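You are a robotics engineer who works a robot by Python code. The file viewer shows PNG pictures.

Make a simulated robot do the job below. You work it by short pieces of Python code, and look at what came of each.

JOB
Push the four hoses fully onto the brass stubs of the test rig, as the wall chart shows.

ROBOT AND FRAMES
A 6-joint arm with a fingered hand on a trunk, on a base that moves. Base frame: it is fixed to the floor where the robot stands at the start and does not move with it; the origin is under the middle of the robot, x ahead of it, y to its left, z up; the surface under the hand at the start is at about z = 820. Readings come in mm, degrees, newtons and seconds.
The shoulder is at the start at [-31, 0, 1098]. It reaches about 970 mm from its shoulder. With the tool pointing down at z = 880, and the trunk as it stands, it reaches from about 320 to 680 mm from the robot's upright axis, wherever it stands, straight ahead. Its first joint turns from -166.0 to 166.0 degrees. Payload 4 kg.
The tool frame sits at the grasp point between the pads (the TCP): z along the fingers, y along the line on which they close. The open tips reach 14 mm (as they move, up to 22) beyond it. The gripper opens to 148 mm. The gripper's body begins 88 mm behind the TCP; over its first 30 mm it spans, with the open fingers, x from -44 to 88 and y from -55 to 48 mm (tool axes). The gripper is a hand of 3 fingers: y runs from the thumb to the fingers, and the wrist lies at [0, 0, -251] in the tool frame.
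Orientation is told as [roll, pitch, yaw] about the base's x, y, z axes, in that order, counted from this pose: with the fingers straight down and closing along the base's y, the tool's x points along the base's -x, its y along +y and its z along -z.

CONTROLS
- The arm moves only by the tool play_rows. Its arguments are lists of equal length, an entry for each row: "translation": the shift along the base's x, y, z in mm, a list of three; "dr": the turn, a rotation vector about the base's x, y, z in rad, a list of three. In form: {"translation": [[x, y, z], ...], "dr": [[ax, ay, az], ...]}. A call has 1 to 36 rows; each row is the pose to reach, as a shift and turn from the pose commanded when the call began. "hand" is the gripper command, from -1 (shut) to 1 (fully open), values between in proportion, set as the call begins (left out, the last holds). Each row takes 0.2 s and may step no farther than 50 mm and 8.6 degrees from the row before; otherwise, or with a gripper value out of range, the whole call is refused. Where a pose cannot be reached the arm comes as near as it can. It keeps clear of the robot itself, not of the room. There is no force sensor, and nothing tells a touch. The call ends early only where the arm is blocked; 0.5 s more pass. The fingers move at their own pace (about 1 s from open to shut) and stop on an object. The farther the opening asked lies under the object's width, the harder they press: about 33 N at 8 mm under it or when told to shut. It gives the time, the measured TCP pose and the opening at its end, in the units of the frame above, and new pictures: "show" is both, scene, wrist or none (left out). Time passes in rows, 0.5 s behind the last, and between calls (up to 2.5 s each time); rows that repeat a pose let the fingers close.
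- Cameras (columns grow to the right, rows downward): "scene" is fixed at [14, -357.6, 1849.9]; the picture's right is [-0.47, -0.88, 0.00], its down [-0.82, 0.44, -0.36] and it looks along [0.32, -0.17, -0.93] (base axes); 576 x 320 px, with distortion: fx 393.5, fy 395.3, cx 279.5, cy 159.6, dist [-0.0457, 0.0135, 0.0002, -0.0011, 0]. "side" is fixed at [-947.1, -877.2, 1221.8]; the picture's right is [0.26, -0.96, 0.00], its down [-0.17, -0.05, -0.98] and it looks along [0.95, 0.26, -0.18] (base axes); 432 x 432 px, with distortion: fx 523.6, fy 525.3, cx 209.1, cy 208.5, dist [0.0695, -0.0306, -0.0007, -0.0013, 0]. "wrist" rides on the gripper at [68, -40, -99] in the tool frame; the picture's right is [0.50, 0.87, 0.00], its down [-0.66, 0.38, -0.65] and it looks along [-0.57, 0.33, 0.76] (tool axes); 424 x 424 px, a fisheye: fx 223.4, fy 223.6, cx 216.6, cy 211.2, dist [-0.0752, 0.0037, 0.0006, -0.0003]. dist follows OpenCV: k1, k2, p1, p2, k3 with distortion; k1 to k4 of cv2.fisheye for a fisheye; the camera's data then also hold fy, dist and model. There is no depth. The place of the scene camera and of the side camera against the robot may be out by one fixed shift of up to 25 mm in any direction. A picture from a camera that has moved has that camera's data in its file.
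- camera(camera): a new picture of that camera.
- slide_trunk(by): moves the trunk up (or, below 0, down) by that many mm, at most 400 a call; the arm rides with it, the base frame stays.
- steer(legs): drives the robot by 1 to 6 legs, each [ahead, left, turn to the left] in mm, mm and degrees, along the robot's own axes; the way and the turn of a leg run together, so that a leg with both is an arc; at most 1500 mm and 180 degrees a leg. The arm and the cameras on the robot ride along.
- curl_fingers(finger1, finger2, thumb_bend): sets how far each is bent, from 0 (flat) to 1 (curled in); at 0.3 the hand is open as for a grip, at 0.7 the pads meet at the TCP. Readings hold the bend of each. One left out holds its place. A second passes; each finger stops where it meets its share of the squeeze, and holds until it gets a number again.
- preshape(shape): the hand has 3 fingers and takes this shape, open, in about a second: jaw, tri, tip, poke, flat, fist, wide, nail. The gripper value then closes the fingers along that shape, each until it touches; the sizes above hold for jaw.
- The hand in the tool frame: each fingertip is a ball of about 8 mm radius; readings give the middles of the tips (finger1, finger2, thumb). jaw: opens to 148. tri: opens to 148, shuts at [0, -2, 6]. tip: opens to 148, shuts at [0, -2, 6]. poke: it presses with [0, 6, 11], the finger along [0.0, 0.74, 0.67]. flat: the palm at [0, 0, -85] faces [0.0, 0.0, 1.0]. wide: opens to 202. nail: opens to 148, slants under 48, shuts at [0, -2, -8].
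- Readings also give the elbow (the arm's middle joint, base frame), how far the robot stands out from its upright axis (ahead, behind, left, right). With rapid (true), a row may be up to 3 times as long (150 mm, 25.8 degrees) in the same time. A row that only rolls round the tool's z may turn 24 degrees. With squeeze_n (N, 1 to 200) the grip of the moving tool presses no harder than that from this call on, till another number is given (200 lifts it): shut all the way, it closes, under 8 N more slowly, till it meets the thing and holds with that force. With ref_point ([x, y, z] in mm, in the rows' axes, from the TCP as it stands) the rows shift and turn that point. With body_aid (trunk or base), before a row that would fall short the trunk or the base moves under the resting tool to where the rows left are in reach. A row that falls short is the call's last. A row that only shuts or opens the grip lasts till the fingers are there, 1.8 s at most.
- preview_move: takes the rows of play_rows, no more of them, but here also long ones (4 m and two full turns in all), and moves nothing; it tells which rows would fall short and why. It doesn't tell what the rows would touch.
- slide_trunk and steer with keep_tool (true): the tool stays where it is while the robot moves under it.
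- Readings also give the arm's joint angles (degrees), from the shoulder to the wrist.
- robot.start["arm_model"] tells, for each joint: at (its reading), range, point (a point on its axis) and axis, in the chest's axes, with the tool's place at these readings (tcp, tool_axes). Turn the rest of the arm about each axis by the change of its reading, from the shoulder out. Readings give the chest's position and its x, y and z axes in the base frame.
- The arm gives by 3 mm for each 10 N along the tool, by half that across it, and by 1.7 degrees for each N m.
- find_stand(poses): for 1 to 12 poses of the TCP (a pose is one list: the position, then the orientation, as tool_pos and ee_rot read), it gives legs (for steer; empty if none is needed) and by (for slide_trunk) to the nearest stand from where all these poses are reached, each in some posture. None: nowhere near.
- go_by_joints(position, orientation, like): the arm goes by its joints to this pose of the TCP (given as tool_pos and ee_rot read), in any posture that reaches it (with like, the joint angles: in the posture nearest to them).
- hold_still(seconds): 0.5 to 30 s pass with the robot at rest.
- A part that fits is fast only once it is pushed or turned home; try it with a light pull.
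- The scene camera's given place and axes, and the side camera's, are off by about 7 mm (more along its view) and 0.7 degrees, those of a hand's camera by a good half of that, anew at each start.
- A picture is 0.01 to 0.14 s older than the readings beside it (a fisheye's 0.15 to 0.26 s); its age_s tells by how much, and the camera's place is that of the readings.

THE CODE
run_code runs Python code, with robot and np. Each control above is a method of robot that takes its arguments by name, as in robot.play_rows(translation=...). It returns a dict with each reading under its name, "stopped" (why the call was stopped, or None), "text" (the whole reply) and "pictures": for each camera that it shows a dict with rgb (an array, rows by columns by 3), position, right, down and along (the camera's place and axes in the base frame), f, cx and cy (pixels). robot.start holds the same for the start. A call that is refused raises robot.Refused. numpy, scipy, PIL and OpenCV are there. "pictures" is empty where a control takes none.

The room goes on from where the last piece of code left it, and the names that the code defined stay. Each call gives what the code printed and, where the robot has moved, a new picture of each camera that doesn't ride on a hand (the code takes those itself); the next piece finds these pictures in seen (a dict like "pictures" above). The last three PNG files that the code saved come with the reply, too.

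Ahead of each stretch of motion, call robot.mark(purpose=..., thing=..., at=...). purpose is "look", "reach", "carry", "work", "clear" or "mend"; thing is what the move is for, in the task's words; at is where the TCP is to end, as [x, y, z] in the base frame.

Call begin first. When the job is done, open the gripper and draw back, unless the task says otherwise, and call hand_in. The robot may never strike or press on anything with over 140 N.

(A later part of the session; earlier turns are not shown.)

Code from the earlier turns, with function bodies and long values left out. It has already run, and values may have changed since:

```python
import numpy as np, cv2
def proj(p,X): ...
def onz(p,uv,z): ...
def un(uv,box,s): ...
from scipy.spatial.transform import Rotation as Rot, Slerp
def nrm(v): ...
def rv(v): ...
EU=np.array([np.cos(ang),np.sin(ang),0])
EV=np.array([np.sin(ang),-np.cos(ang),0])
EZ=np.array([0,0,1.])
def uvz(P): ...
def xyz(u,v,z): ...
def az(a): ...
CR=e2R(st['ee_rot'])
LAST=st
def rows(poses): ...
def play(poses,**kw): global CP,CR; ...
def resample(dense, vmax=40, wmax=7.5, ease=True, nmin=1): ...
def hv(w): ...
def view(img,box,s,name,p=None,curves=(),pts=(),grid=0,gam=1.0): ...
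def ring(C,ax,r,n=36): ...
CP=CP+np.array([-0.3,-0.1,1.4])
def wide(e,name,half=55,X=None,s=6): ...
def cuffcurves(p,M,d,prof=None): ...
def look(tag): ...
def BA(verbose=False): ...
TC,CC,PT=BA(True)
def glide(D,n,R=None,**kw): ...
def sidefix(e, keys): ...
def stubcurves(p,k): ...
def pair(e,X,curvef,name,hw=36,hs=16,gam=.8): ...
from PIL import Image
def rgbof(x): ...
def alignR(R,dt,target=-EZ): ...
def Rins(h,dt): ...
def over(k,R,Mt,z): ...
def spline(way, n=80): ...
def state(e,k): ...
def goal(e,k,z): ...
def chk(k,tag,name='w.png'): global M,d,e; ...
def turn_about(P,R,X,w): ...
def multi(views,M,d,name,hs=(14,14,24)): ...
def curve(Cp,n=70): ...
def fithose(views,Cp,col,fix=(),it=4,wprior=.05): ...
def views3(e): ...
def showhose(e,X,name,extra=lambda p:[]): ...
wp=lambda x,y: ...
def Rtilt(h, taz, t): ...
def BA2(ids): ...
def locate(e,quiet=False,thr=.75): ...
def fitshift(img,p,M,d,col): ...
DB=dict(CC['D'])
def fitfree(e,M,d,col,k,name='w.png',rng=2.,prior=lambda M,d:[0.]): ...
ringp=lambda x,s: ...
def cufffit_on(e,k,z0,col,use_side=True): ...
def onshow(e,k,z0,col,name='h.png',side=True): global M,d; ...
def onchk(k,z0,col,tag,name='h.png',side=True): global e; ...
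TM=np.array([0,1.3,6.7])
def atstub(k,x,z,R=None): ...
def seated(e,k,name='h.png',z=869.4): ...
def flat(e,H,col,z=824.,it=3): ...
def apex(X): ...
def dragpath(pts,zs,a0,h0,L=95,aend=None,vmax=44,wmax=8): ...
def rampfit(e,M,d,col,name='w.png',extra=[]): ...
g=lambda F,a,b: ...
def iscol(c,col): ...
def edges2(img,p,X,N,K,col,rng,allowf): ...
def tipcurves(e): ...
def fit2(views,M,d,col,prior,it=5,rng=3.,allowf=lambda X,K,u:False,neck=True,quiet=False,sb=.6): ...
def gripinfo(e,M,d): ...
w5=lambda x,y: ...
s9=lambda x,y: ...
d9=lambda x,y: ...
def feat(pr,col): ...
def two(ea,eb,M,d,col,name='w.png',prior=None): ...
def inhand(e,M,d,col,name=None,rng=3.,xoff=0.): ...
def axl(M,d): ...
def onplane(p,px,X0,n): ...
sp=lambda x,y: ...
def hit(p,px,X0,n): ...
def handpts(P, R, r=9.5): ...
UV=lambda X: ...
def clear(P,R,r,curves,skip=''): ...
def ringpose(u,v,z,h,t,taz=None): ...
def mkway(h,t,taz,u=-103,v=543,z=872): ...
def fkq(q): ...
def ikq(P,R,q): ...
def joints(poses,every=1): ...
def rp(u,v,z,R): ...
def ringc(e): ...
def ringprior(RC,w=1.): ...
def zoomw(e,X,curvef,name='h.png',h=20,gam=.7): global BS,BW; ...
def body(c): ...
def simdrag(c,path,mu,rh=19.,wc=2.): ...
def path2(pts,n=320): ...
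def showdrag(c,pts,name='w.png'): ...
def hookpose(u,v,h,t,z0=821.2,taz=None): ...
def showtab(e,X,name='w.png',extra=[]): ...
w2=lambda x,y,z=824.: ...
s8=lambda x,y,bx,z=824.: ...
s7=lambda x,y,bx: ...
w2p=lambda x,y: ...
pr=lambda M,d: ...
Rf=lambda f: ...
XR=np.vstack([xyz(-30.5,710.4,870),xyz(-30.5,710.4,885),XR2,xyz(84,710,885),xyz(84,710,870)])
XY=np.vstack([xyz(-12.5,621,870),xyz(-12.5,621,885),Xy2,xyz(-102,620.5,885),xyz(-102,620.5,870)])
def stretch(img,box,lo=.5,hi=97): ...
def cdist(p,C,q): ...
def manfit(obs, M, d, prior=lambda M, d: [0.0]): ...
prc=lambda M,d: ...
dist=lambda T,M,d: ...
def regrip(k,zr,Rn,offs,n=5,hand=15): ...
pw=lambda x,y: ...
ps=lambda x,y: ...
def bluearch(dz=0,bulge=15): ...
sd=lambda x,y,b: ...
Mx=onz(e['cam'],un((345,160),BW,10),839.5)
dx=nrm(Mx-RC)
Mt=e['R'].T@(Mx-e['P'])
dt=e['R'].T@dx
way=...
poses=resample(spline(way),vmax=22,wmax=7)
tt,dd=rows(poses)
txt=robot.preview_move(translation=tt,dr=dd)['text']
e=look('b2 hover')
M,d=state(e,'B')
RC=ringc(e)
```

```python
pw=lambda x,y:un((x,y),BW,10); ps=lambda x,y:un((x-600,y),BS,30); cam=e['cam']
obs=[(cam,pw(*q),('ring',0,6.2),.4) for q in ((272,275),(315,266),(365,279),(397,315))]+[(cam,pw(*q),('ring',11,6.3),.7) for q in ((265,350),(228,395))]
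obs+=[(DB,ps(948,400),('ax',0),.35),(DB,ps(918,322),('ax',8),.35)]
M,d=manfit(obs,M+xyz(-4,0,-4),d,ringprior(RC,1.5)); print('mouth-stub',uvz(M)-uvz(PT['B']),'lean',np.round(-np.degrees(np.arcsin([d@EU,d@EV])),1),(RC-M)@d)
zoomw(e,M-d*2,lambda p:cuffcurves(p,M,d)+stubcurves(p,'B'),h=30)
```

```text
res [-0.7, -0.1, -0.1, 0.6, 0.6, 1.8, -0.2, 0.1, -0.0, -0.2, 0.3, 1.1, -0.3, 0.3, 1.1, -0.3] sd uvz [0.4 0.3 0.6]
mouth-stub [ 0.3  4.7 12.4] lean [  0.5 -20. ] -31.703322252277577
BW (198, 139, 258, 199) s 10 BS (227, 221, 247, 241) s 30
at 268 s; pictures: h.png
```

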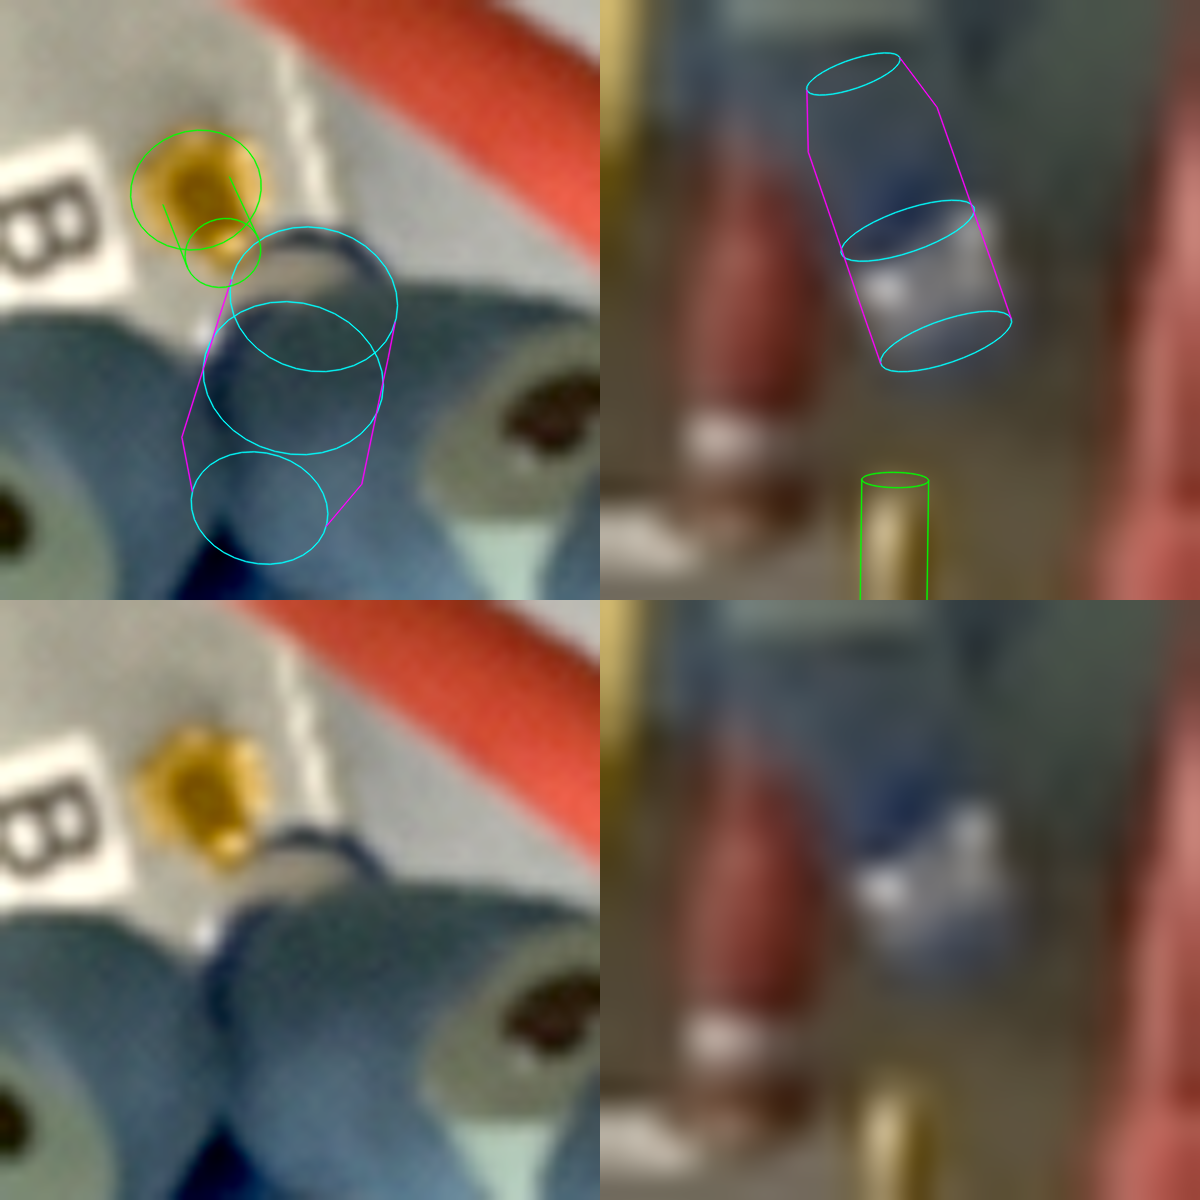

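```python
M=M+xyz(0,-.35,-.5); Mt=e['R'].T@(M-e['P']); dt=e['R'].T@d
Rn=rv(np.cross(EZ,az(121))*np.radians(-4))@CR; print(np.degrees(np.arccos(-Rn[2,2])))
dR=Rn@CR.T; T=PT['B'].copy(); T[2]=886.3
Pn=CP+(T-(e['P']+dR@e['R']@Mt))
robot.mark(purpose='work',thing='blue hose onto stub B',at=Pn.tolist())
P0=CP.copy(); R_0=CR.copy(); v=Rot.from_matrix(dR).as_rotvec()
poses=[(P0+(Pn-P0)*f,rv(v*f)@R_0) for f in (.4,.85,1,1,1)]; print(joints(poses)[-1].round(0))
r=play(poses)
e=look('b2 near'); locate(e); M,d=state(e,'B'); RC=ringc(e); print(uvz(RC)-uvz(PT['B']))
zoomw(e,M,lambda p:cuffcurves(p,M,d)+stubcurves(p,'B'),h=20)
```

```text
6.081197283510698
[55. 58. 44.  9. 68. 47.]
t=269.1 stop=None pos=[ 398.8 -576.9  925. ] err=[ 1.6  1.2 -0. ] rot_err=[-0.1  0.1  0.2] q=[54.9 58.   0.  42.9  8.9 68.2 46.8] w=0.1 bend=[0.68, 0.68, 0.7] tips=[[8.6, 3.9, 7.8], [-8.5, 6.5, 7.8], [0.3, -8.0, 8.2]] chest=[-58.6, 0.5, 1102.5]
snap 137 b2 near cam in tool [ 68.4 -38.6 -99.1]
locate ['tA', 'tE', 'tF', 'l1', 'l2'] shift [-2.09, -0.62, -0.31, 0.01, -0.01, -0.09] res 0.1 vs cmd [-0.1 -1.2 -0.6]
mouth-stub [-0.1, 0.16, 4.32] z 886.0 dir [-0.01, 0.275, -0.961]
[ 1.4 -9.4 34.9]
BW (208, 148, 248, 188) s 15 BS (226, 224, 246, 244) s 30
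at 269 s; pictures: scene, side, h.png
```

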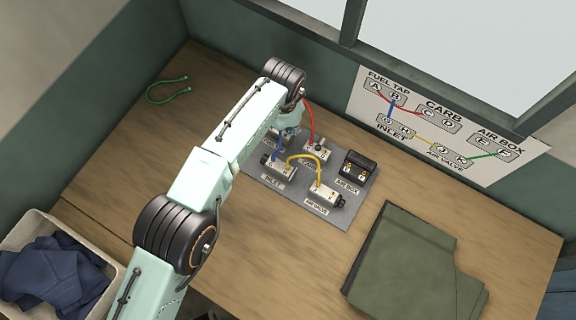

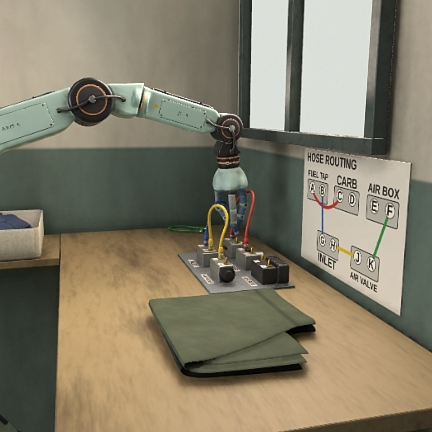

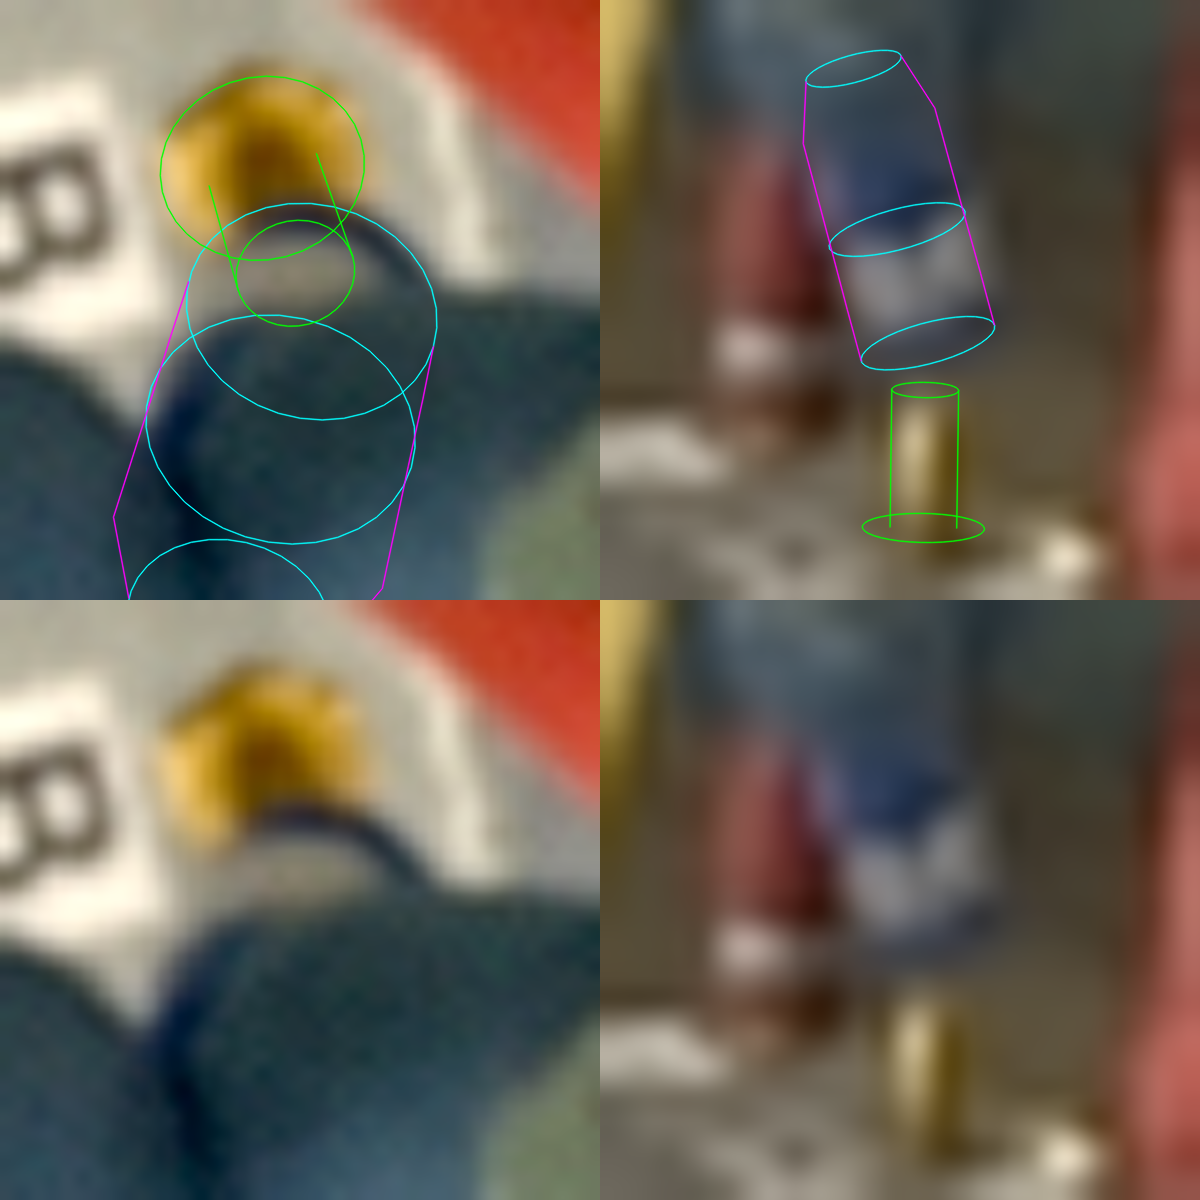

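```python
P0=CP.copy()
r=play([(P0+xyz(*q),CR) for q in ((0,0,-2.5),(0,.5,-5),(-.1,1.6,-6.6),(-.6,4.5,-7),(-1.1,7.5,-7.8),(-1.4,9.3,-9),(-1.4,9.3,-10),(-1.4,9.3,-10),(-1.4,9.3,-10))])
e=look('b2 up'); locate(e); RC=ringc(e); print(uvz(RC)-uvz(PT['B']))
M=PT['B'].copy(); M[2]=RC[2]-31.5; d=nrm(M-RC); print(M[2])
zoomw(e,M,lambda p:cuffcurves(p,M,d)+stubcurves(p,'B'))
```

```text
t=271.0 stop=None pos=[ 401.6 -587.   915.4] err=[ 0.8 -0.2  0.4] rot_err=[-0.1 -0.   0.2] q=[55.  61.3  0.  37.7  8.9 70.1 47. ] w=0.1 bend=[0.68, 0.68, 0.7] tips=[[8.6, 3.9, 7.8], [-8.3, 6.6, 8.1], [0.3, -8.0, 8.2]] chest=[-61.2, 0.3, 1102.6]
snap 138 b2 up cam in tool [ 68.4 -38.8 -99.8]
locate ['tA', 'tE', 'tF', 'tJ', 'l1', 'l2'] shift [-1.2, 0.36, 0.36, 0.0, 0.04, -0.07] res 0.64 vs cmd [-0.4 -1.7  1.1]
[-0.4 -0.5 26.5]
876.7325892309531
BW (195, 148, 235, 188) s 15 BS (226, 228, 246, 248) s 30
at 271 s; pictures: scene, side, h.png
```

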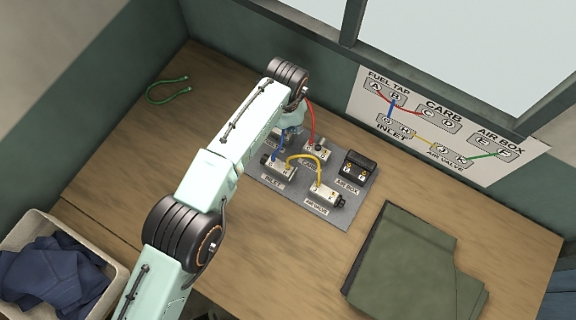

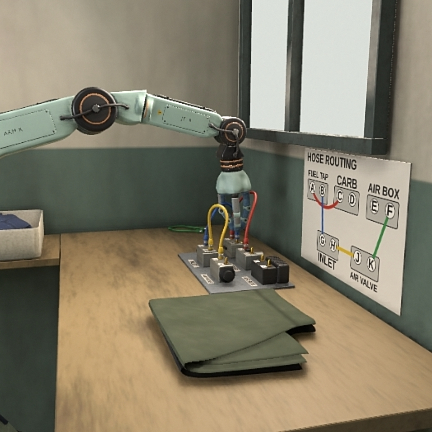

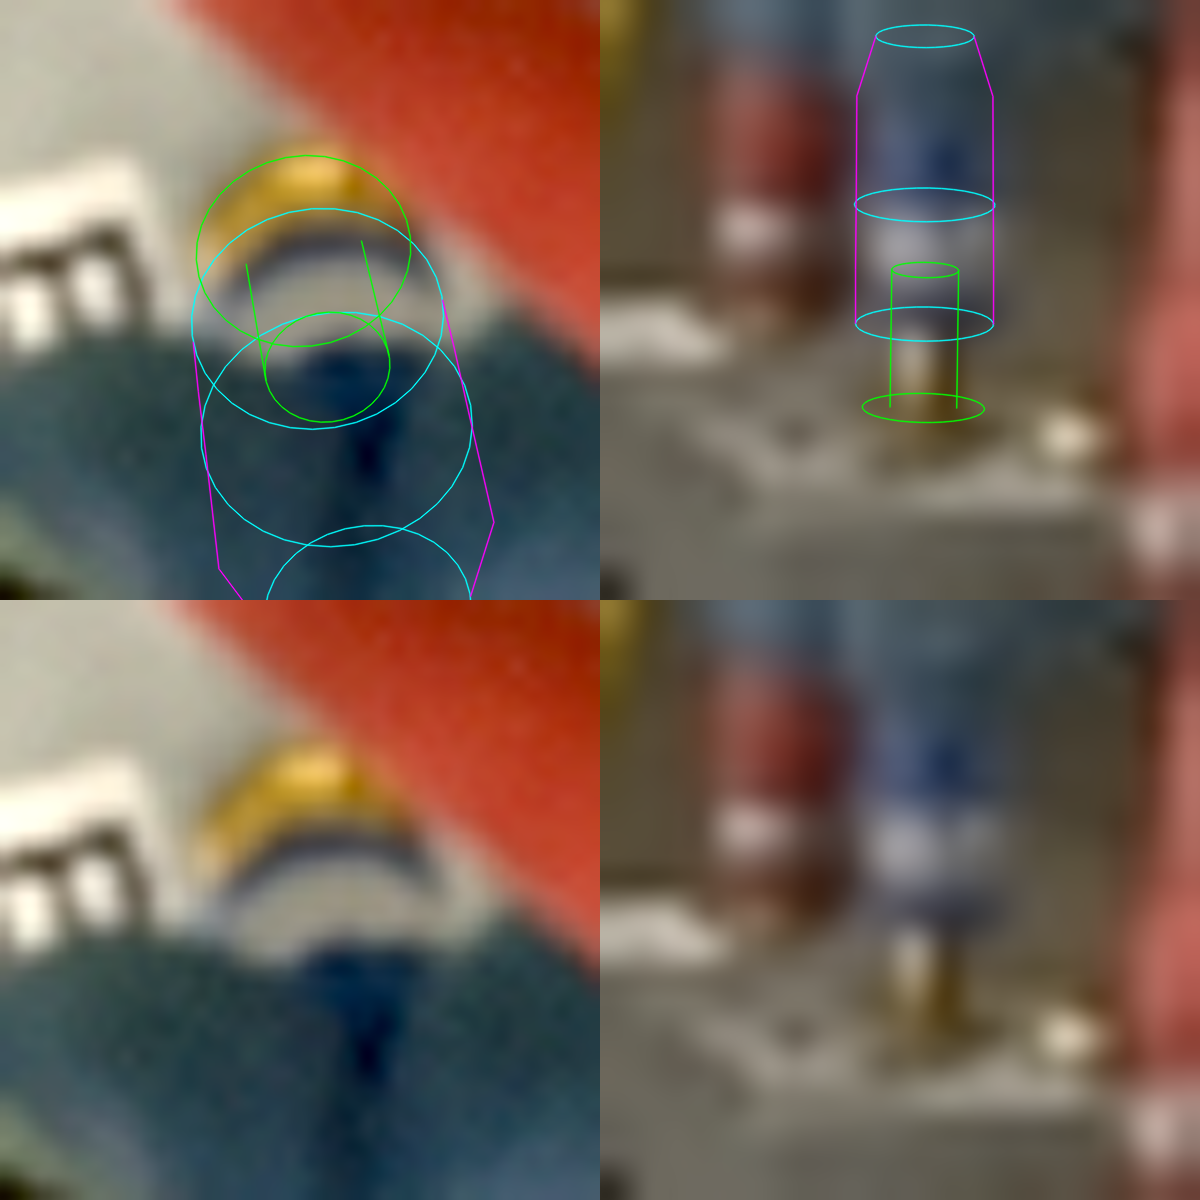

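```python
P0=CP.copy(); D=xyz(.2,.6,0)
r=play([(P0+D*min(1,z/12)+[0,0,-z],CR) for z in (3,7,12,17,21,23,23,23)])
e=look('b Bpush'); locate(e); seated(e,'B')
wide(e,'wd.png',45,PT['B']+[0,0,40],7)
```

```text
t=272.7 stop=None pos=[ 402.  -587.4  905.3] err=[ 0.7 -0.2 13.3] rot_err=[-0.5 -0.2  0.2] q=[54.8 62.3  0.  37.7  8.9 68.6 46.9] w=0.1 bend=[0.68, 0.68, 0.7] tips=[[8.6, 3.9, 7.8], [-8.3, 6.6, 8.1], [0.3, -8.0, 8.2]] chest=[-60.6, 1.9, 1101.8]
snap 139 b Bpush cam in tool [ 68.  -39.9 -98.6]
locate ['tA', 'tE', 'tF', 'tJ', 'l1', 'l2'] shift [-1.36, -0.16, -0.22, 0.02, 0.01, -0.08] res 0.45 vs cmd [-0.1 -1.  12.5]
toolpose vs cmd [ 1.2  0.7 12.7] tips-stub [[4.0, 8.8, 897.9], [-9.9, -1.1, 896.1], [6.5, -5.3, 896.0]]
S box (243, 79) s 7
D box (192, 177) s 7
at 273 s; pictures: scene, side, h.png, wd.png
```

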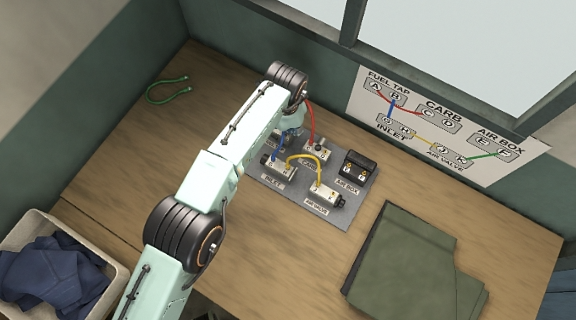

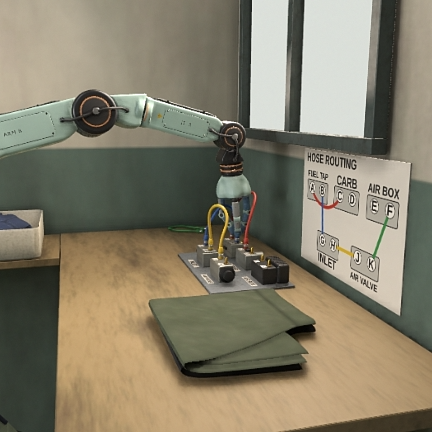

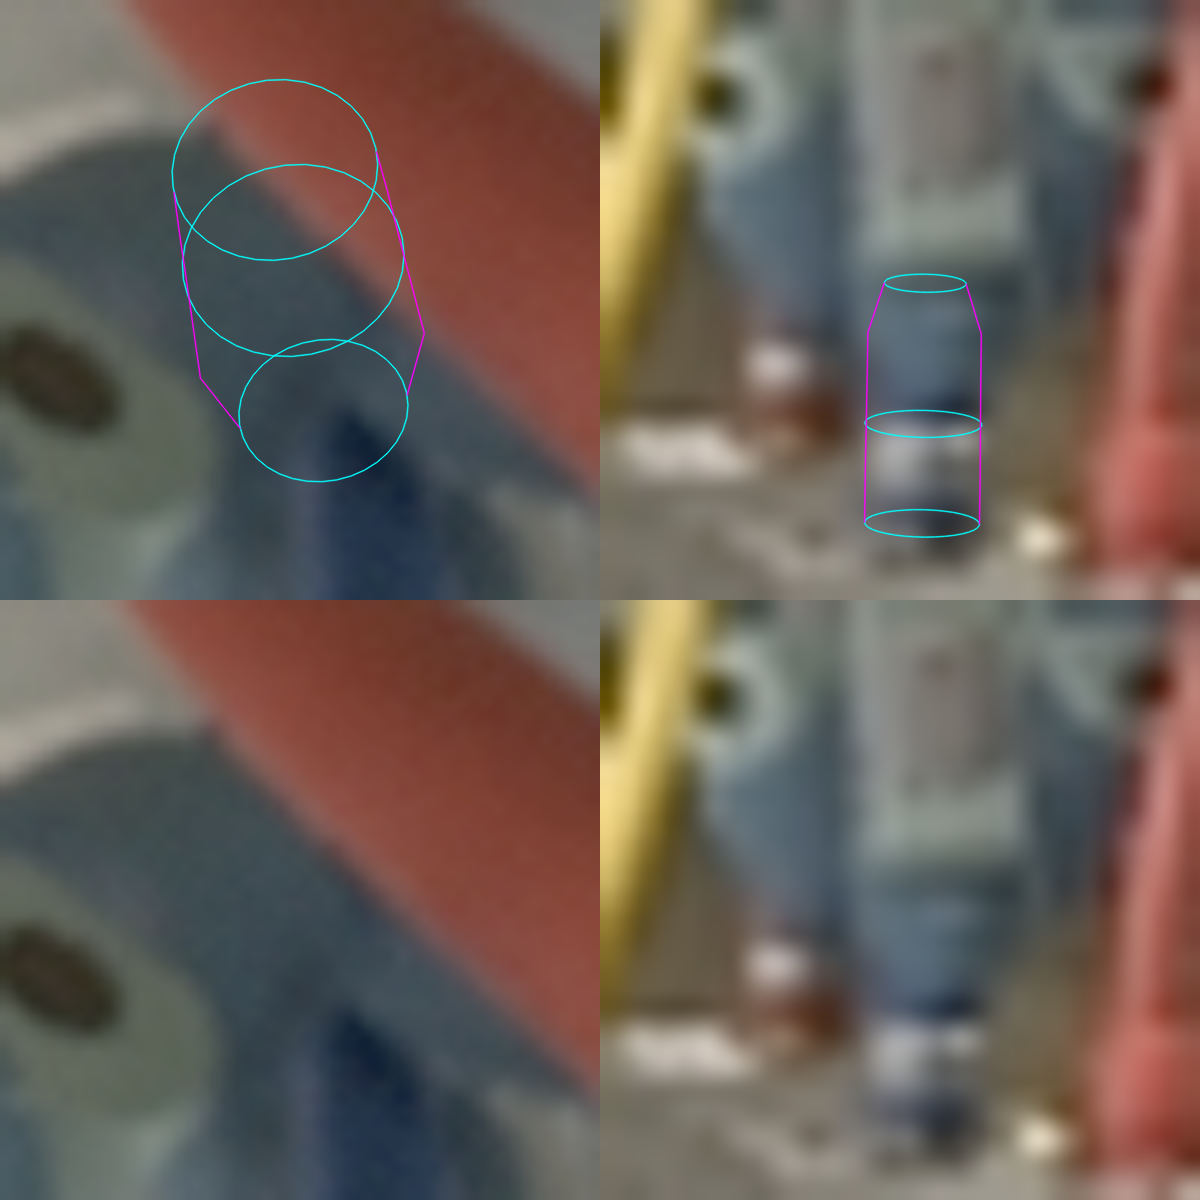

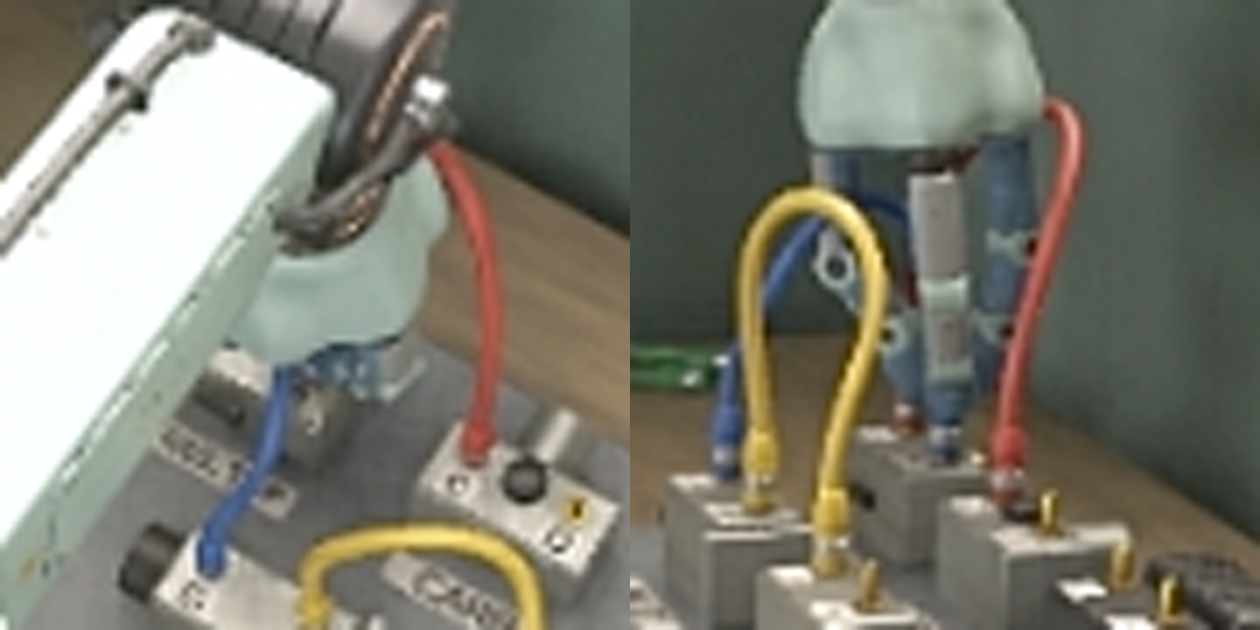

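```python
eB1=e; P0=CP.copy()
r=play([(P0+xyz(0,-.4*z/18,z),CR) for z in (6,12,16.5,18.5,18.5,18.5)])
e=look('b Bpull'); locate(e); seated(e,'B')
u=proj(DB,PT['B']); bx=(int(u[0])-10,int(u[1])-10,int(u[0])+10,int(u[1])+10)
Image.fromarray(np.hstack([view(x['D']['rgb'],bx,28,None,gam=.8) for x in (eB1,e)])).save('w.png')
Image.fromarray(e['p']['rgb']).resize((1060,1060),Image.BICUBIC).save('full.png')
```

```text
t=274.4 stop=None pos=[ 402.4 -586.   909.4] err=[ 1.4  0.9 -1.1] rot_err=[0.1 0.  0.3] q=[54.9 61.4  0.  38.5  8.9 69.2 46.9] w=0.1 bend=[0.68, 0.68, 0.7] tips=[[8.6, 3.9, 7.8], [-9.2, 5.5, 7.8], [0.3, -8.0, 8.2]] chest=[-59.9, -0.3, 1102.8]
snap 140 b Bpull cam in tool [ 67.7 -38.9 -99.9]
locate ['tA', 'tE', 'tF', 'tJ', 'l1', 'l2'] shift [-1.73, -0.23, 0.02, 0.02, 0.02, -0.11] res 0.49 vs cmd [-0.4 -1.9 -0.8]
toolpose vs cmd [ 1.2 -0.1 -0.9] tips-stub [[3.6, 7.5, 902.9], [-10.1, -3.9, 901.4], [6.2, -6.7, 901.1]]
at 274 s; pictures: scene, side, h.png, w.png, full.png
```

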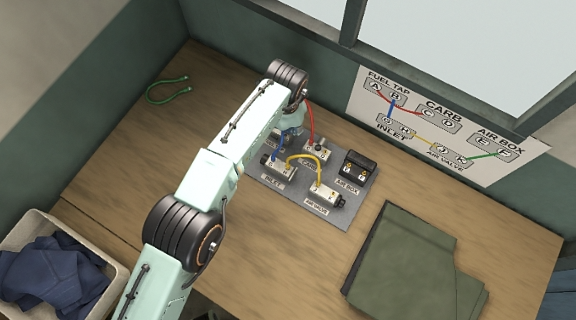

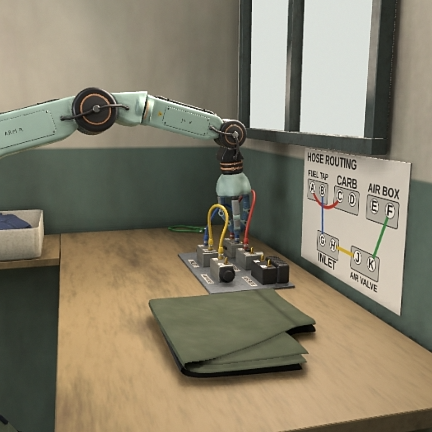

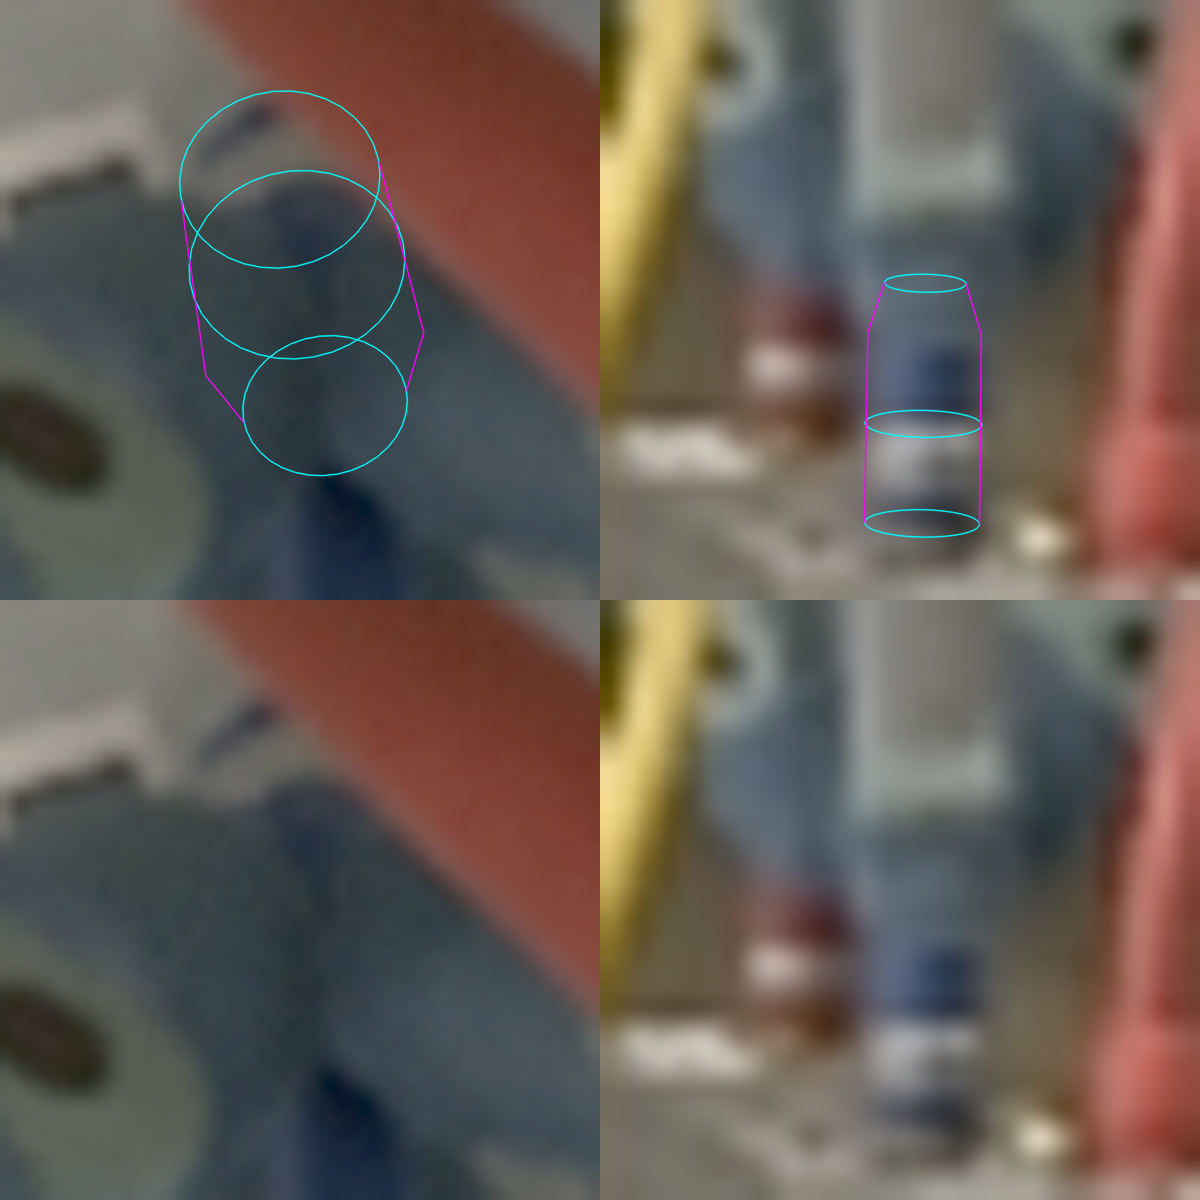

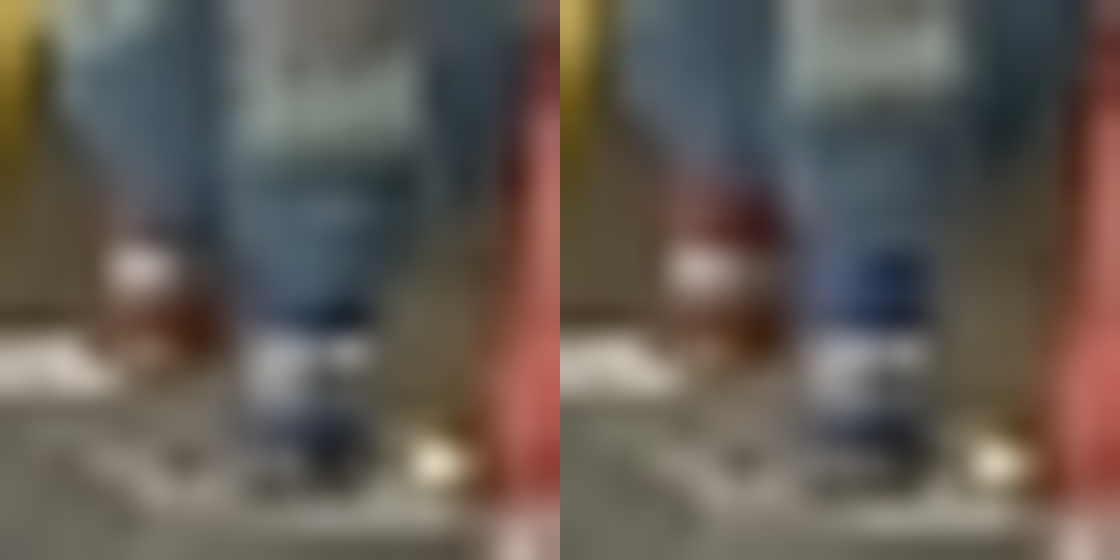

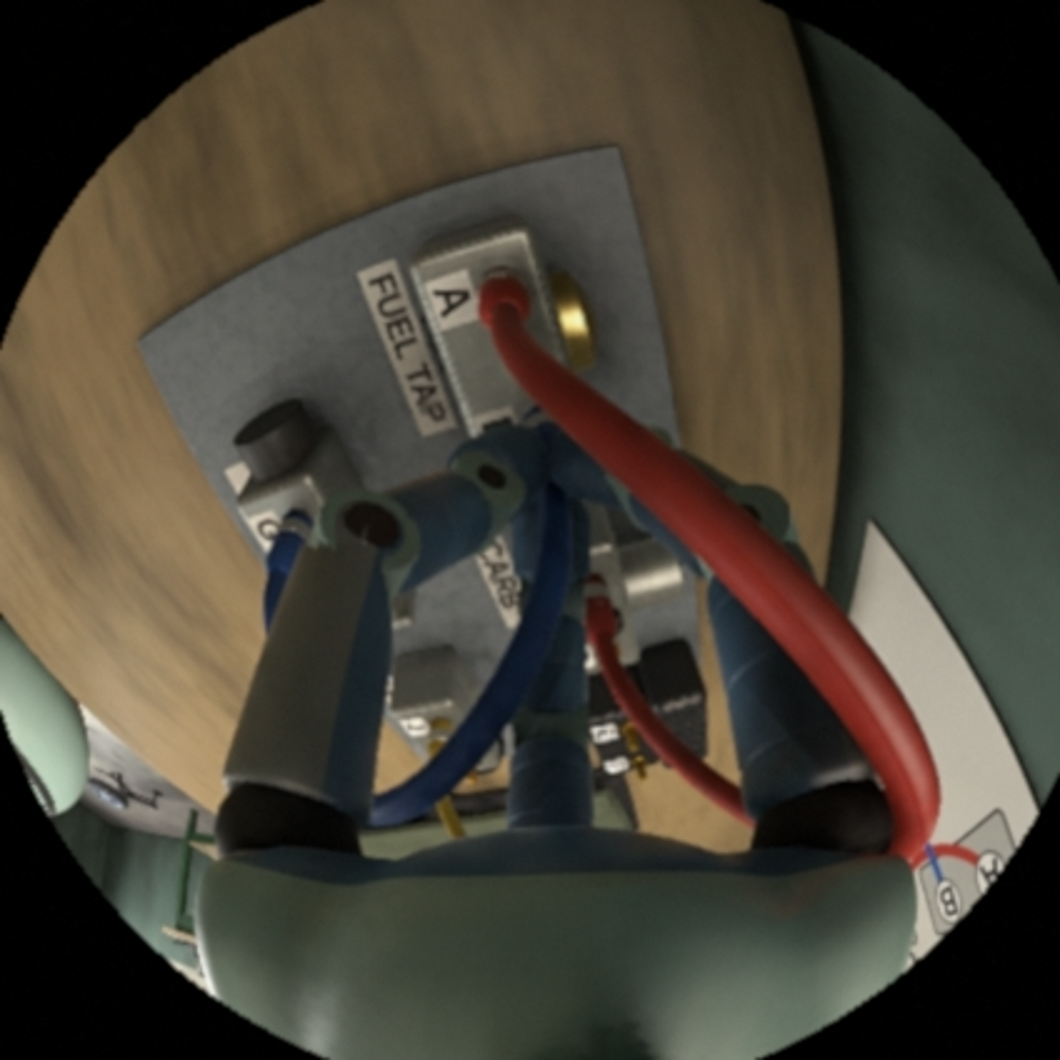

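```python
import inspect
print(LAST['text'])
print(CP,uvz(CP),uvz(CP+CR@TM),TM)
Image.fromarray(e['S']['rgb']).resize((1152,640),Image.LANCZOS).save('a.png')
Image.fromarray(e['p']['rgb']).resize((848,848),Image.LANCZOS).save('b.png')
```

```text
time: 274.4
tool_pos: [402.4, -586.0, 909.4]
ee_rot: [3.0, 5.2, 166.4]
gripper_width: 0.1
shape: tri
bend: [0.68, 0.68, 0.7]
fingertips: [[8.6, 3.9, 7.8], [-9.2, 5.5, 7.8], [0.3, -8.0, 8.2]]
joint angles: [54.9, 61.4, 0.0, 38.5, 8.9, 69.2, 46.9]
elbow: [189.0, -282.8, 1210.8]
joints allow a turn about the tool's z of: [120.0, -220.0]
trunk travel left (down, up): [-250.0, 67.0]
robot x, y, heading: [-0.4, 1.0, 0.2]
stands out: [496.0, 293.0, 356.0, 630.0]
chest position: [-59.9, -0.3, 1102.8]
chest axes: [[0.988, 0.0, -0.1544], [0.0, 1.0, 0.0002], [0.1544, -0.0002, 0.988]]
[ 401.  -586.9  910.5] [ 40.2 709.7 910.5] [ 39.5 711.3 903.9] [0.  1.3 6.7]
at 274 s; pictures: a.png, b.png
```

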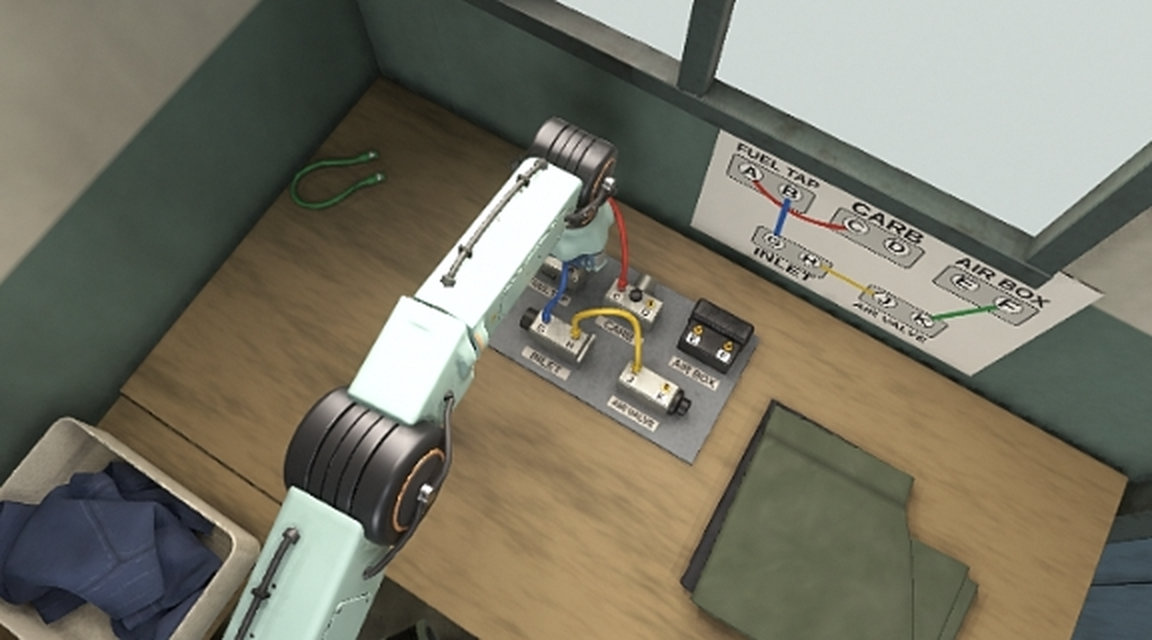

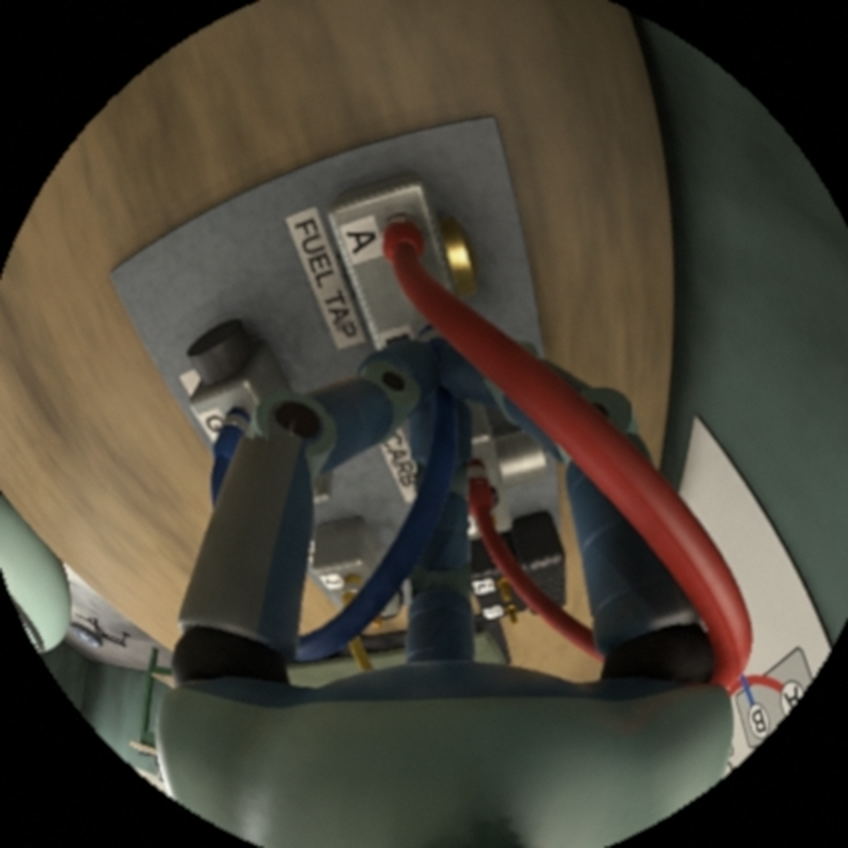

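```python
print({k:uvz(PT[k]).round(1).tolist() for k in PT if len(k)==1})
way=[(CP,CR)]+[ringpose(*a) for a in [(39.6,709.5,925,76,9,121),(38.5,701,955,76,15,121),(38,684,988,78,19,123),(48,660,1015,84,20,128)]]
dn=spline(way,120); ps=[(CP,CR)]*2+resample(dn,vmax=26,wmax=6)
print(len(ps)); print(joints(ps).round(0)[::2])
XB=curve([xyz(39.3,709.3,870),xyz(39.3,709.3,900),xyz(38,703,940),xyz(36,680,968),xyz(36,650,968),xyz(38,627,940),xyz(*uvz(PT['G'])[:2],900),xyz(*uvz(PT['G'])[:2],870)])
for P,R in ps[::1]: print(uvz(P+R@TM).round(0),clear(P,R,18,{'b':XB,'r':XR,'y':XY},'B'))
t,d=rows(ps); print(robot.preview_move(translation=t,dr=d)['text'])
showdrag('g',[(432,648),(405,612),(360,565),(290,520),(220,495),(160,485)])
```

```text
{'A': [83.9, 710.2, 881.7], 'B': [39.7, 709.9, 881.7], 'C': [-30.5, 710.4, 881.7], 'D': [-74.0, 709.6, 881.7], 'E': [-145.0, 710.4, 881.7], 'F': [-188.1, 710.3, 881.7], 'G': [30.9, 620.8, 881.7], 'H': [-12.5, 620.9, 881.7], 'J': [-102.1, 620.5, 881.7], 'K': [-146.1, 620.8, 881.7]}
9
[[55. 61. 39.  9. 69. 47.]
 [55. 59. 42.  8. 67. 47.]
 [55. 47. 60.  7. 53. 47.]
 [55. 37. 72.  9. 46. 42.]
 [55. 33. 77. 11. 45. 36.]]
[ 40. 711. 904.] {'b': (5, 'f20'), 'r': (-8, 'palm'), 'y': (56, 'palm'), 'rig': (28, 'f20', 'cB')}
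[ 40. 711. 904.] {'b': (5, 'f20'), 'r': (-8, 'palm'), 'y': (56, 'palm'), 'rig': (28, 'f20', 'cB')}
[ 40. 711. 913.] {'b': (5, 'f20'), 'r': (-6, 'palm'), 'y': (58, 'palm'), 'rig': (34, 'th0', 'A')}
[ 40. 708. 931.] {'b': (4, 'f20'), 'r': (11, 'f22'), 'y': (55, 'f22'), 'rig': (48, 'th0', 'A')}
[ 39. 701. 954.] {'b': (3, 'f20'), 'r': (12, 'f12'), 'y': (48, 'f22'), 'rig': (69, 'th0', 'A')}
[ 37. 691. 976.] {'b': (4, 'th0'), 'r': (-2, 'f11'), 'y': (47, 'f21'), 'rig': (92, 'th0', 'A')}
[ 40. 678. 996.] {'b': (15, 'th0'), 'r': (-4, 'f10'), 'y': (51, 'f21'), 'rig': (111, 'th0', 'G')}
[  45.  666. 1009.] {'b': (26, 'f20'), 'r': (10, 'f10'), 'y': (56, 'f21'), 'rig': (120, 'th0', 'G')}
[  48.  660. 1015.] {'b': (31, 'f20'), 'r': (17, 'f10'), 'y': (59, 'f21'), 'rig': (124, 'th0', 'G')}
every row is in reach
fingertips at the last pose, as now bent (base frame): [[391.0, -544.0, 1016.0], [374.0, -544.0, 1012.0], [384.0, -532.0, 1011.0]]
0.1 apex [146. 468. 824.] az -1 min u 141
0.4 apex [183. 435. 824.] az -67 min u 141
1.0 apex [173. 428. 824.] az -57 min u 138
at 274 s; pictures: scene, side, w.png
```

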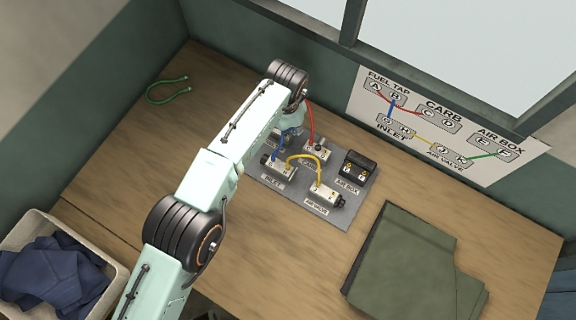

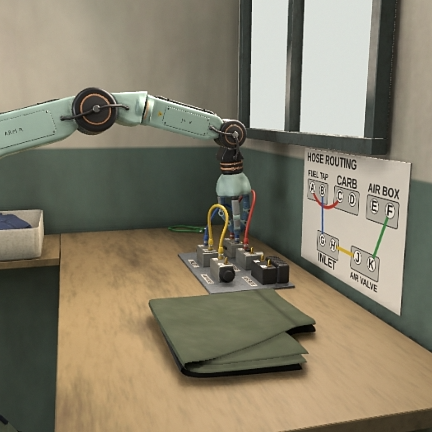

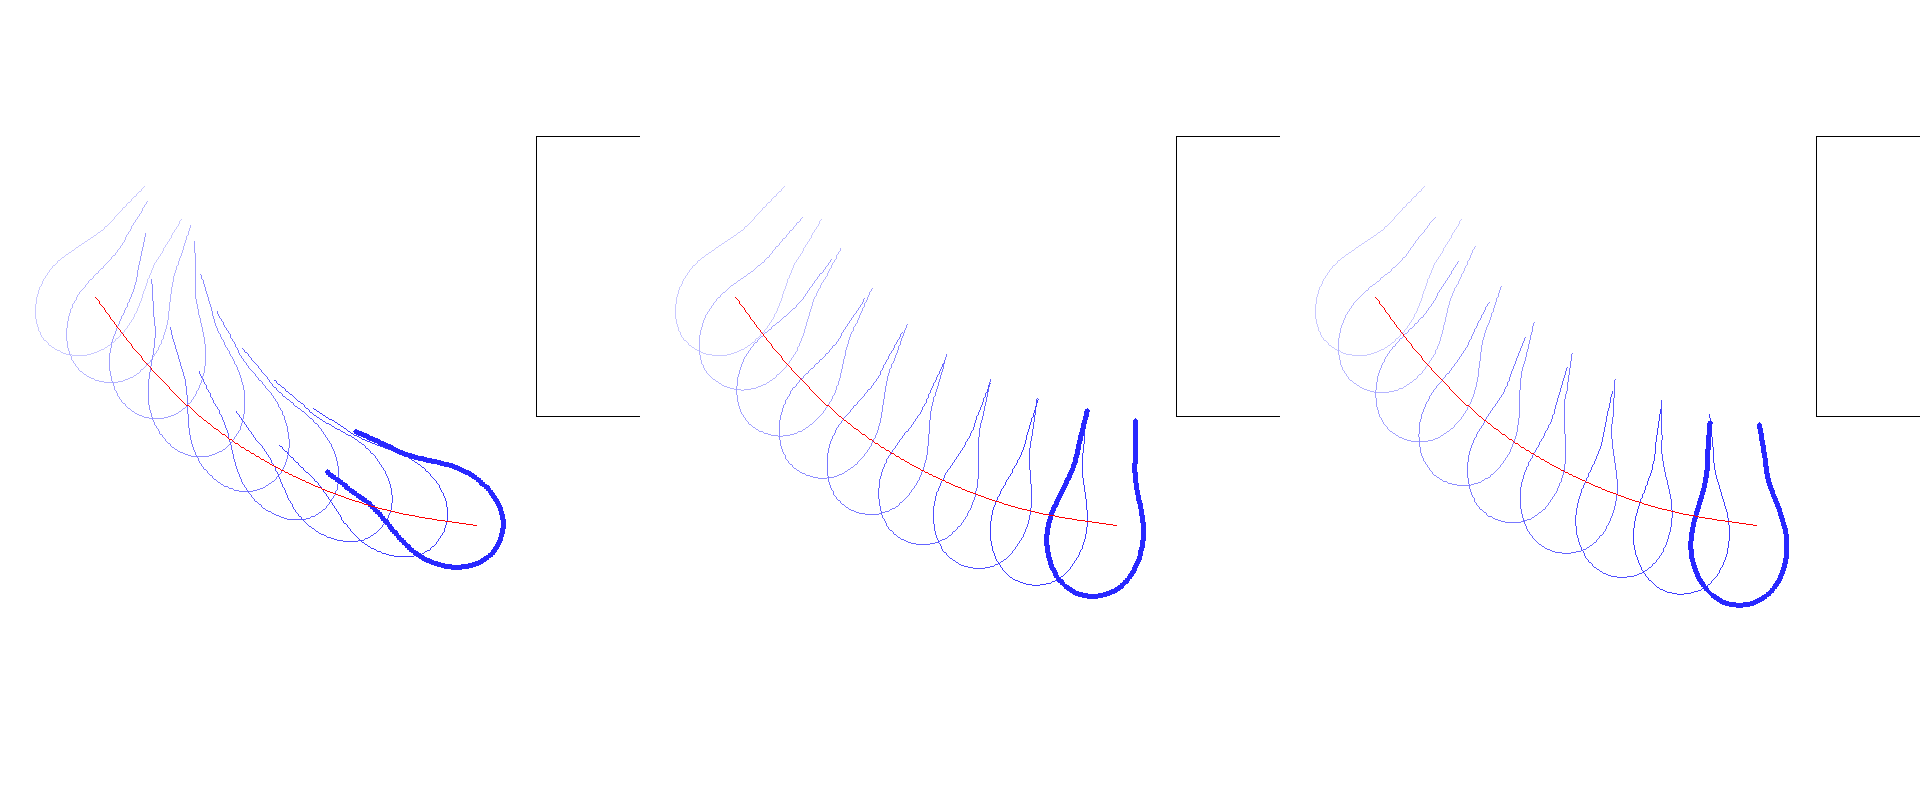

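```python
robot.mark(purpose='clear',thing='blue hose on stub B',at=ps[-1][0].round(0).tolist())
ps2=[(CP,CR)]+resample(dn,vmax=22,wmax=6)
r=play(ps2+[ps2[-1]],hand=hv(24))
e=look('b exit'); locate(e)
print(r['stopped'],uvz(np.array(r['tool_pos'])))
Image.fromarray(e['p']['rgb']).resize((848,848),Image.LANCZOS).save('b.png')
wide(e,'a.png',45,xyz(20,670,920),8)
```

```text
t=277.2 stop=None pos=[ 381.5 -536.9 1020.5] err=[ 0.7  0.4 -0.5] rot_err=[ 0.2 -0.2 -0.1] q=[54.9 33.1  0.  76.8 11.  45.2 36.4] w=24.3 bend=[0.64, 0.64, 0.63] tips=[[16.9, 10.4, 5.6], [-16.5, 9.7, 6.3], [1.1, -21.3, 6.2]] chest=[-60.2, -0.0, 1102.7]
snap 141 b exit cam in tool [ 66.8 -39.7 -99.2]
locate ['tA', 'tB', 'tE', 'l1', 'l2'] shift [-0.99, -3.9, -4.61, 0.01, -0.05, 0.0] res 0.81 vs cmd [-2.5  1.7 -5.2]
None [  49.3  656.8 1020.5]
S box (241, 95) s 8
D box (180, 180) s 8
at 277 s; pictures: scene, side, b.png, a.png
```

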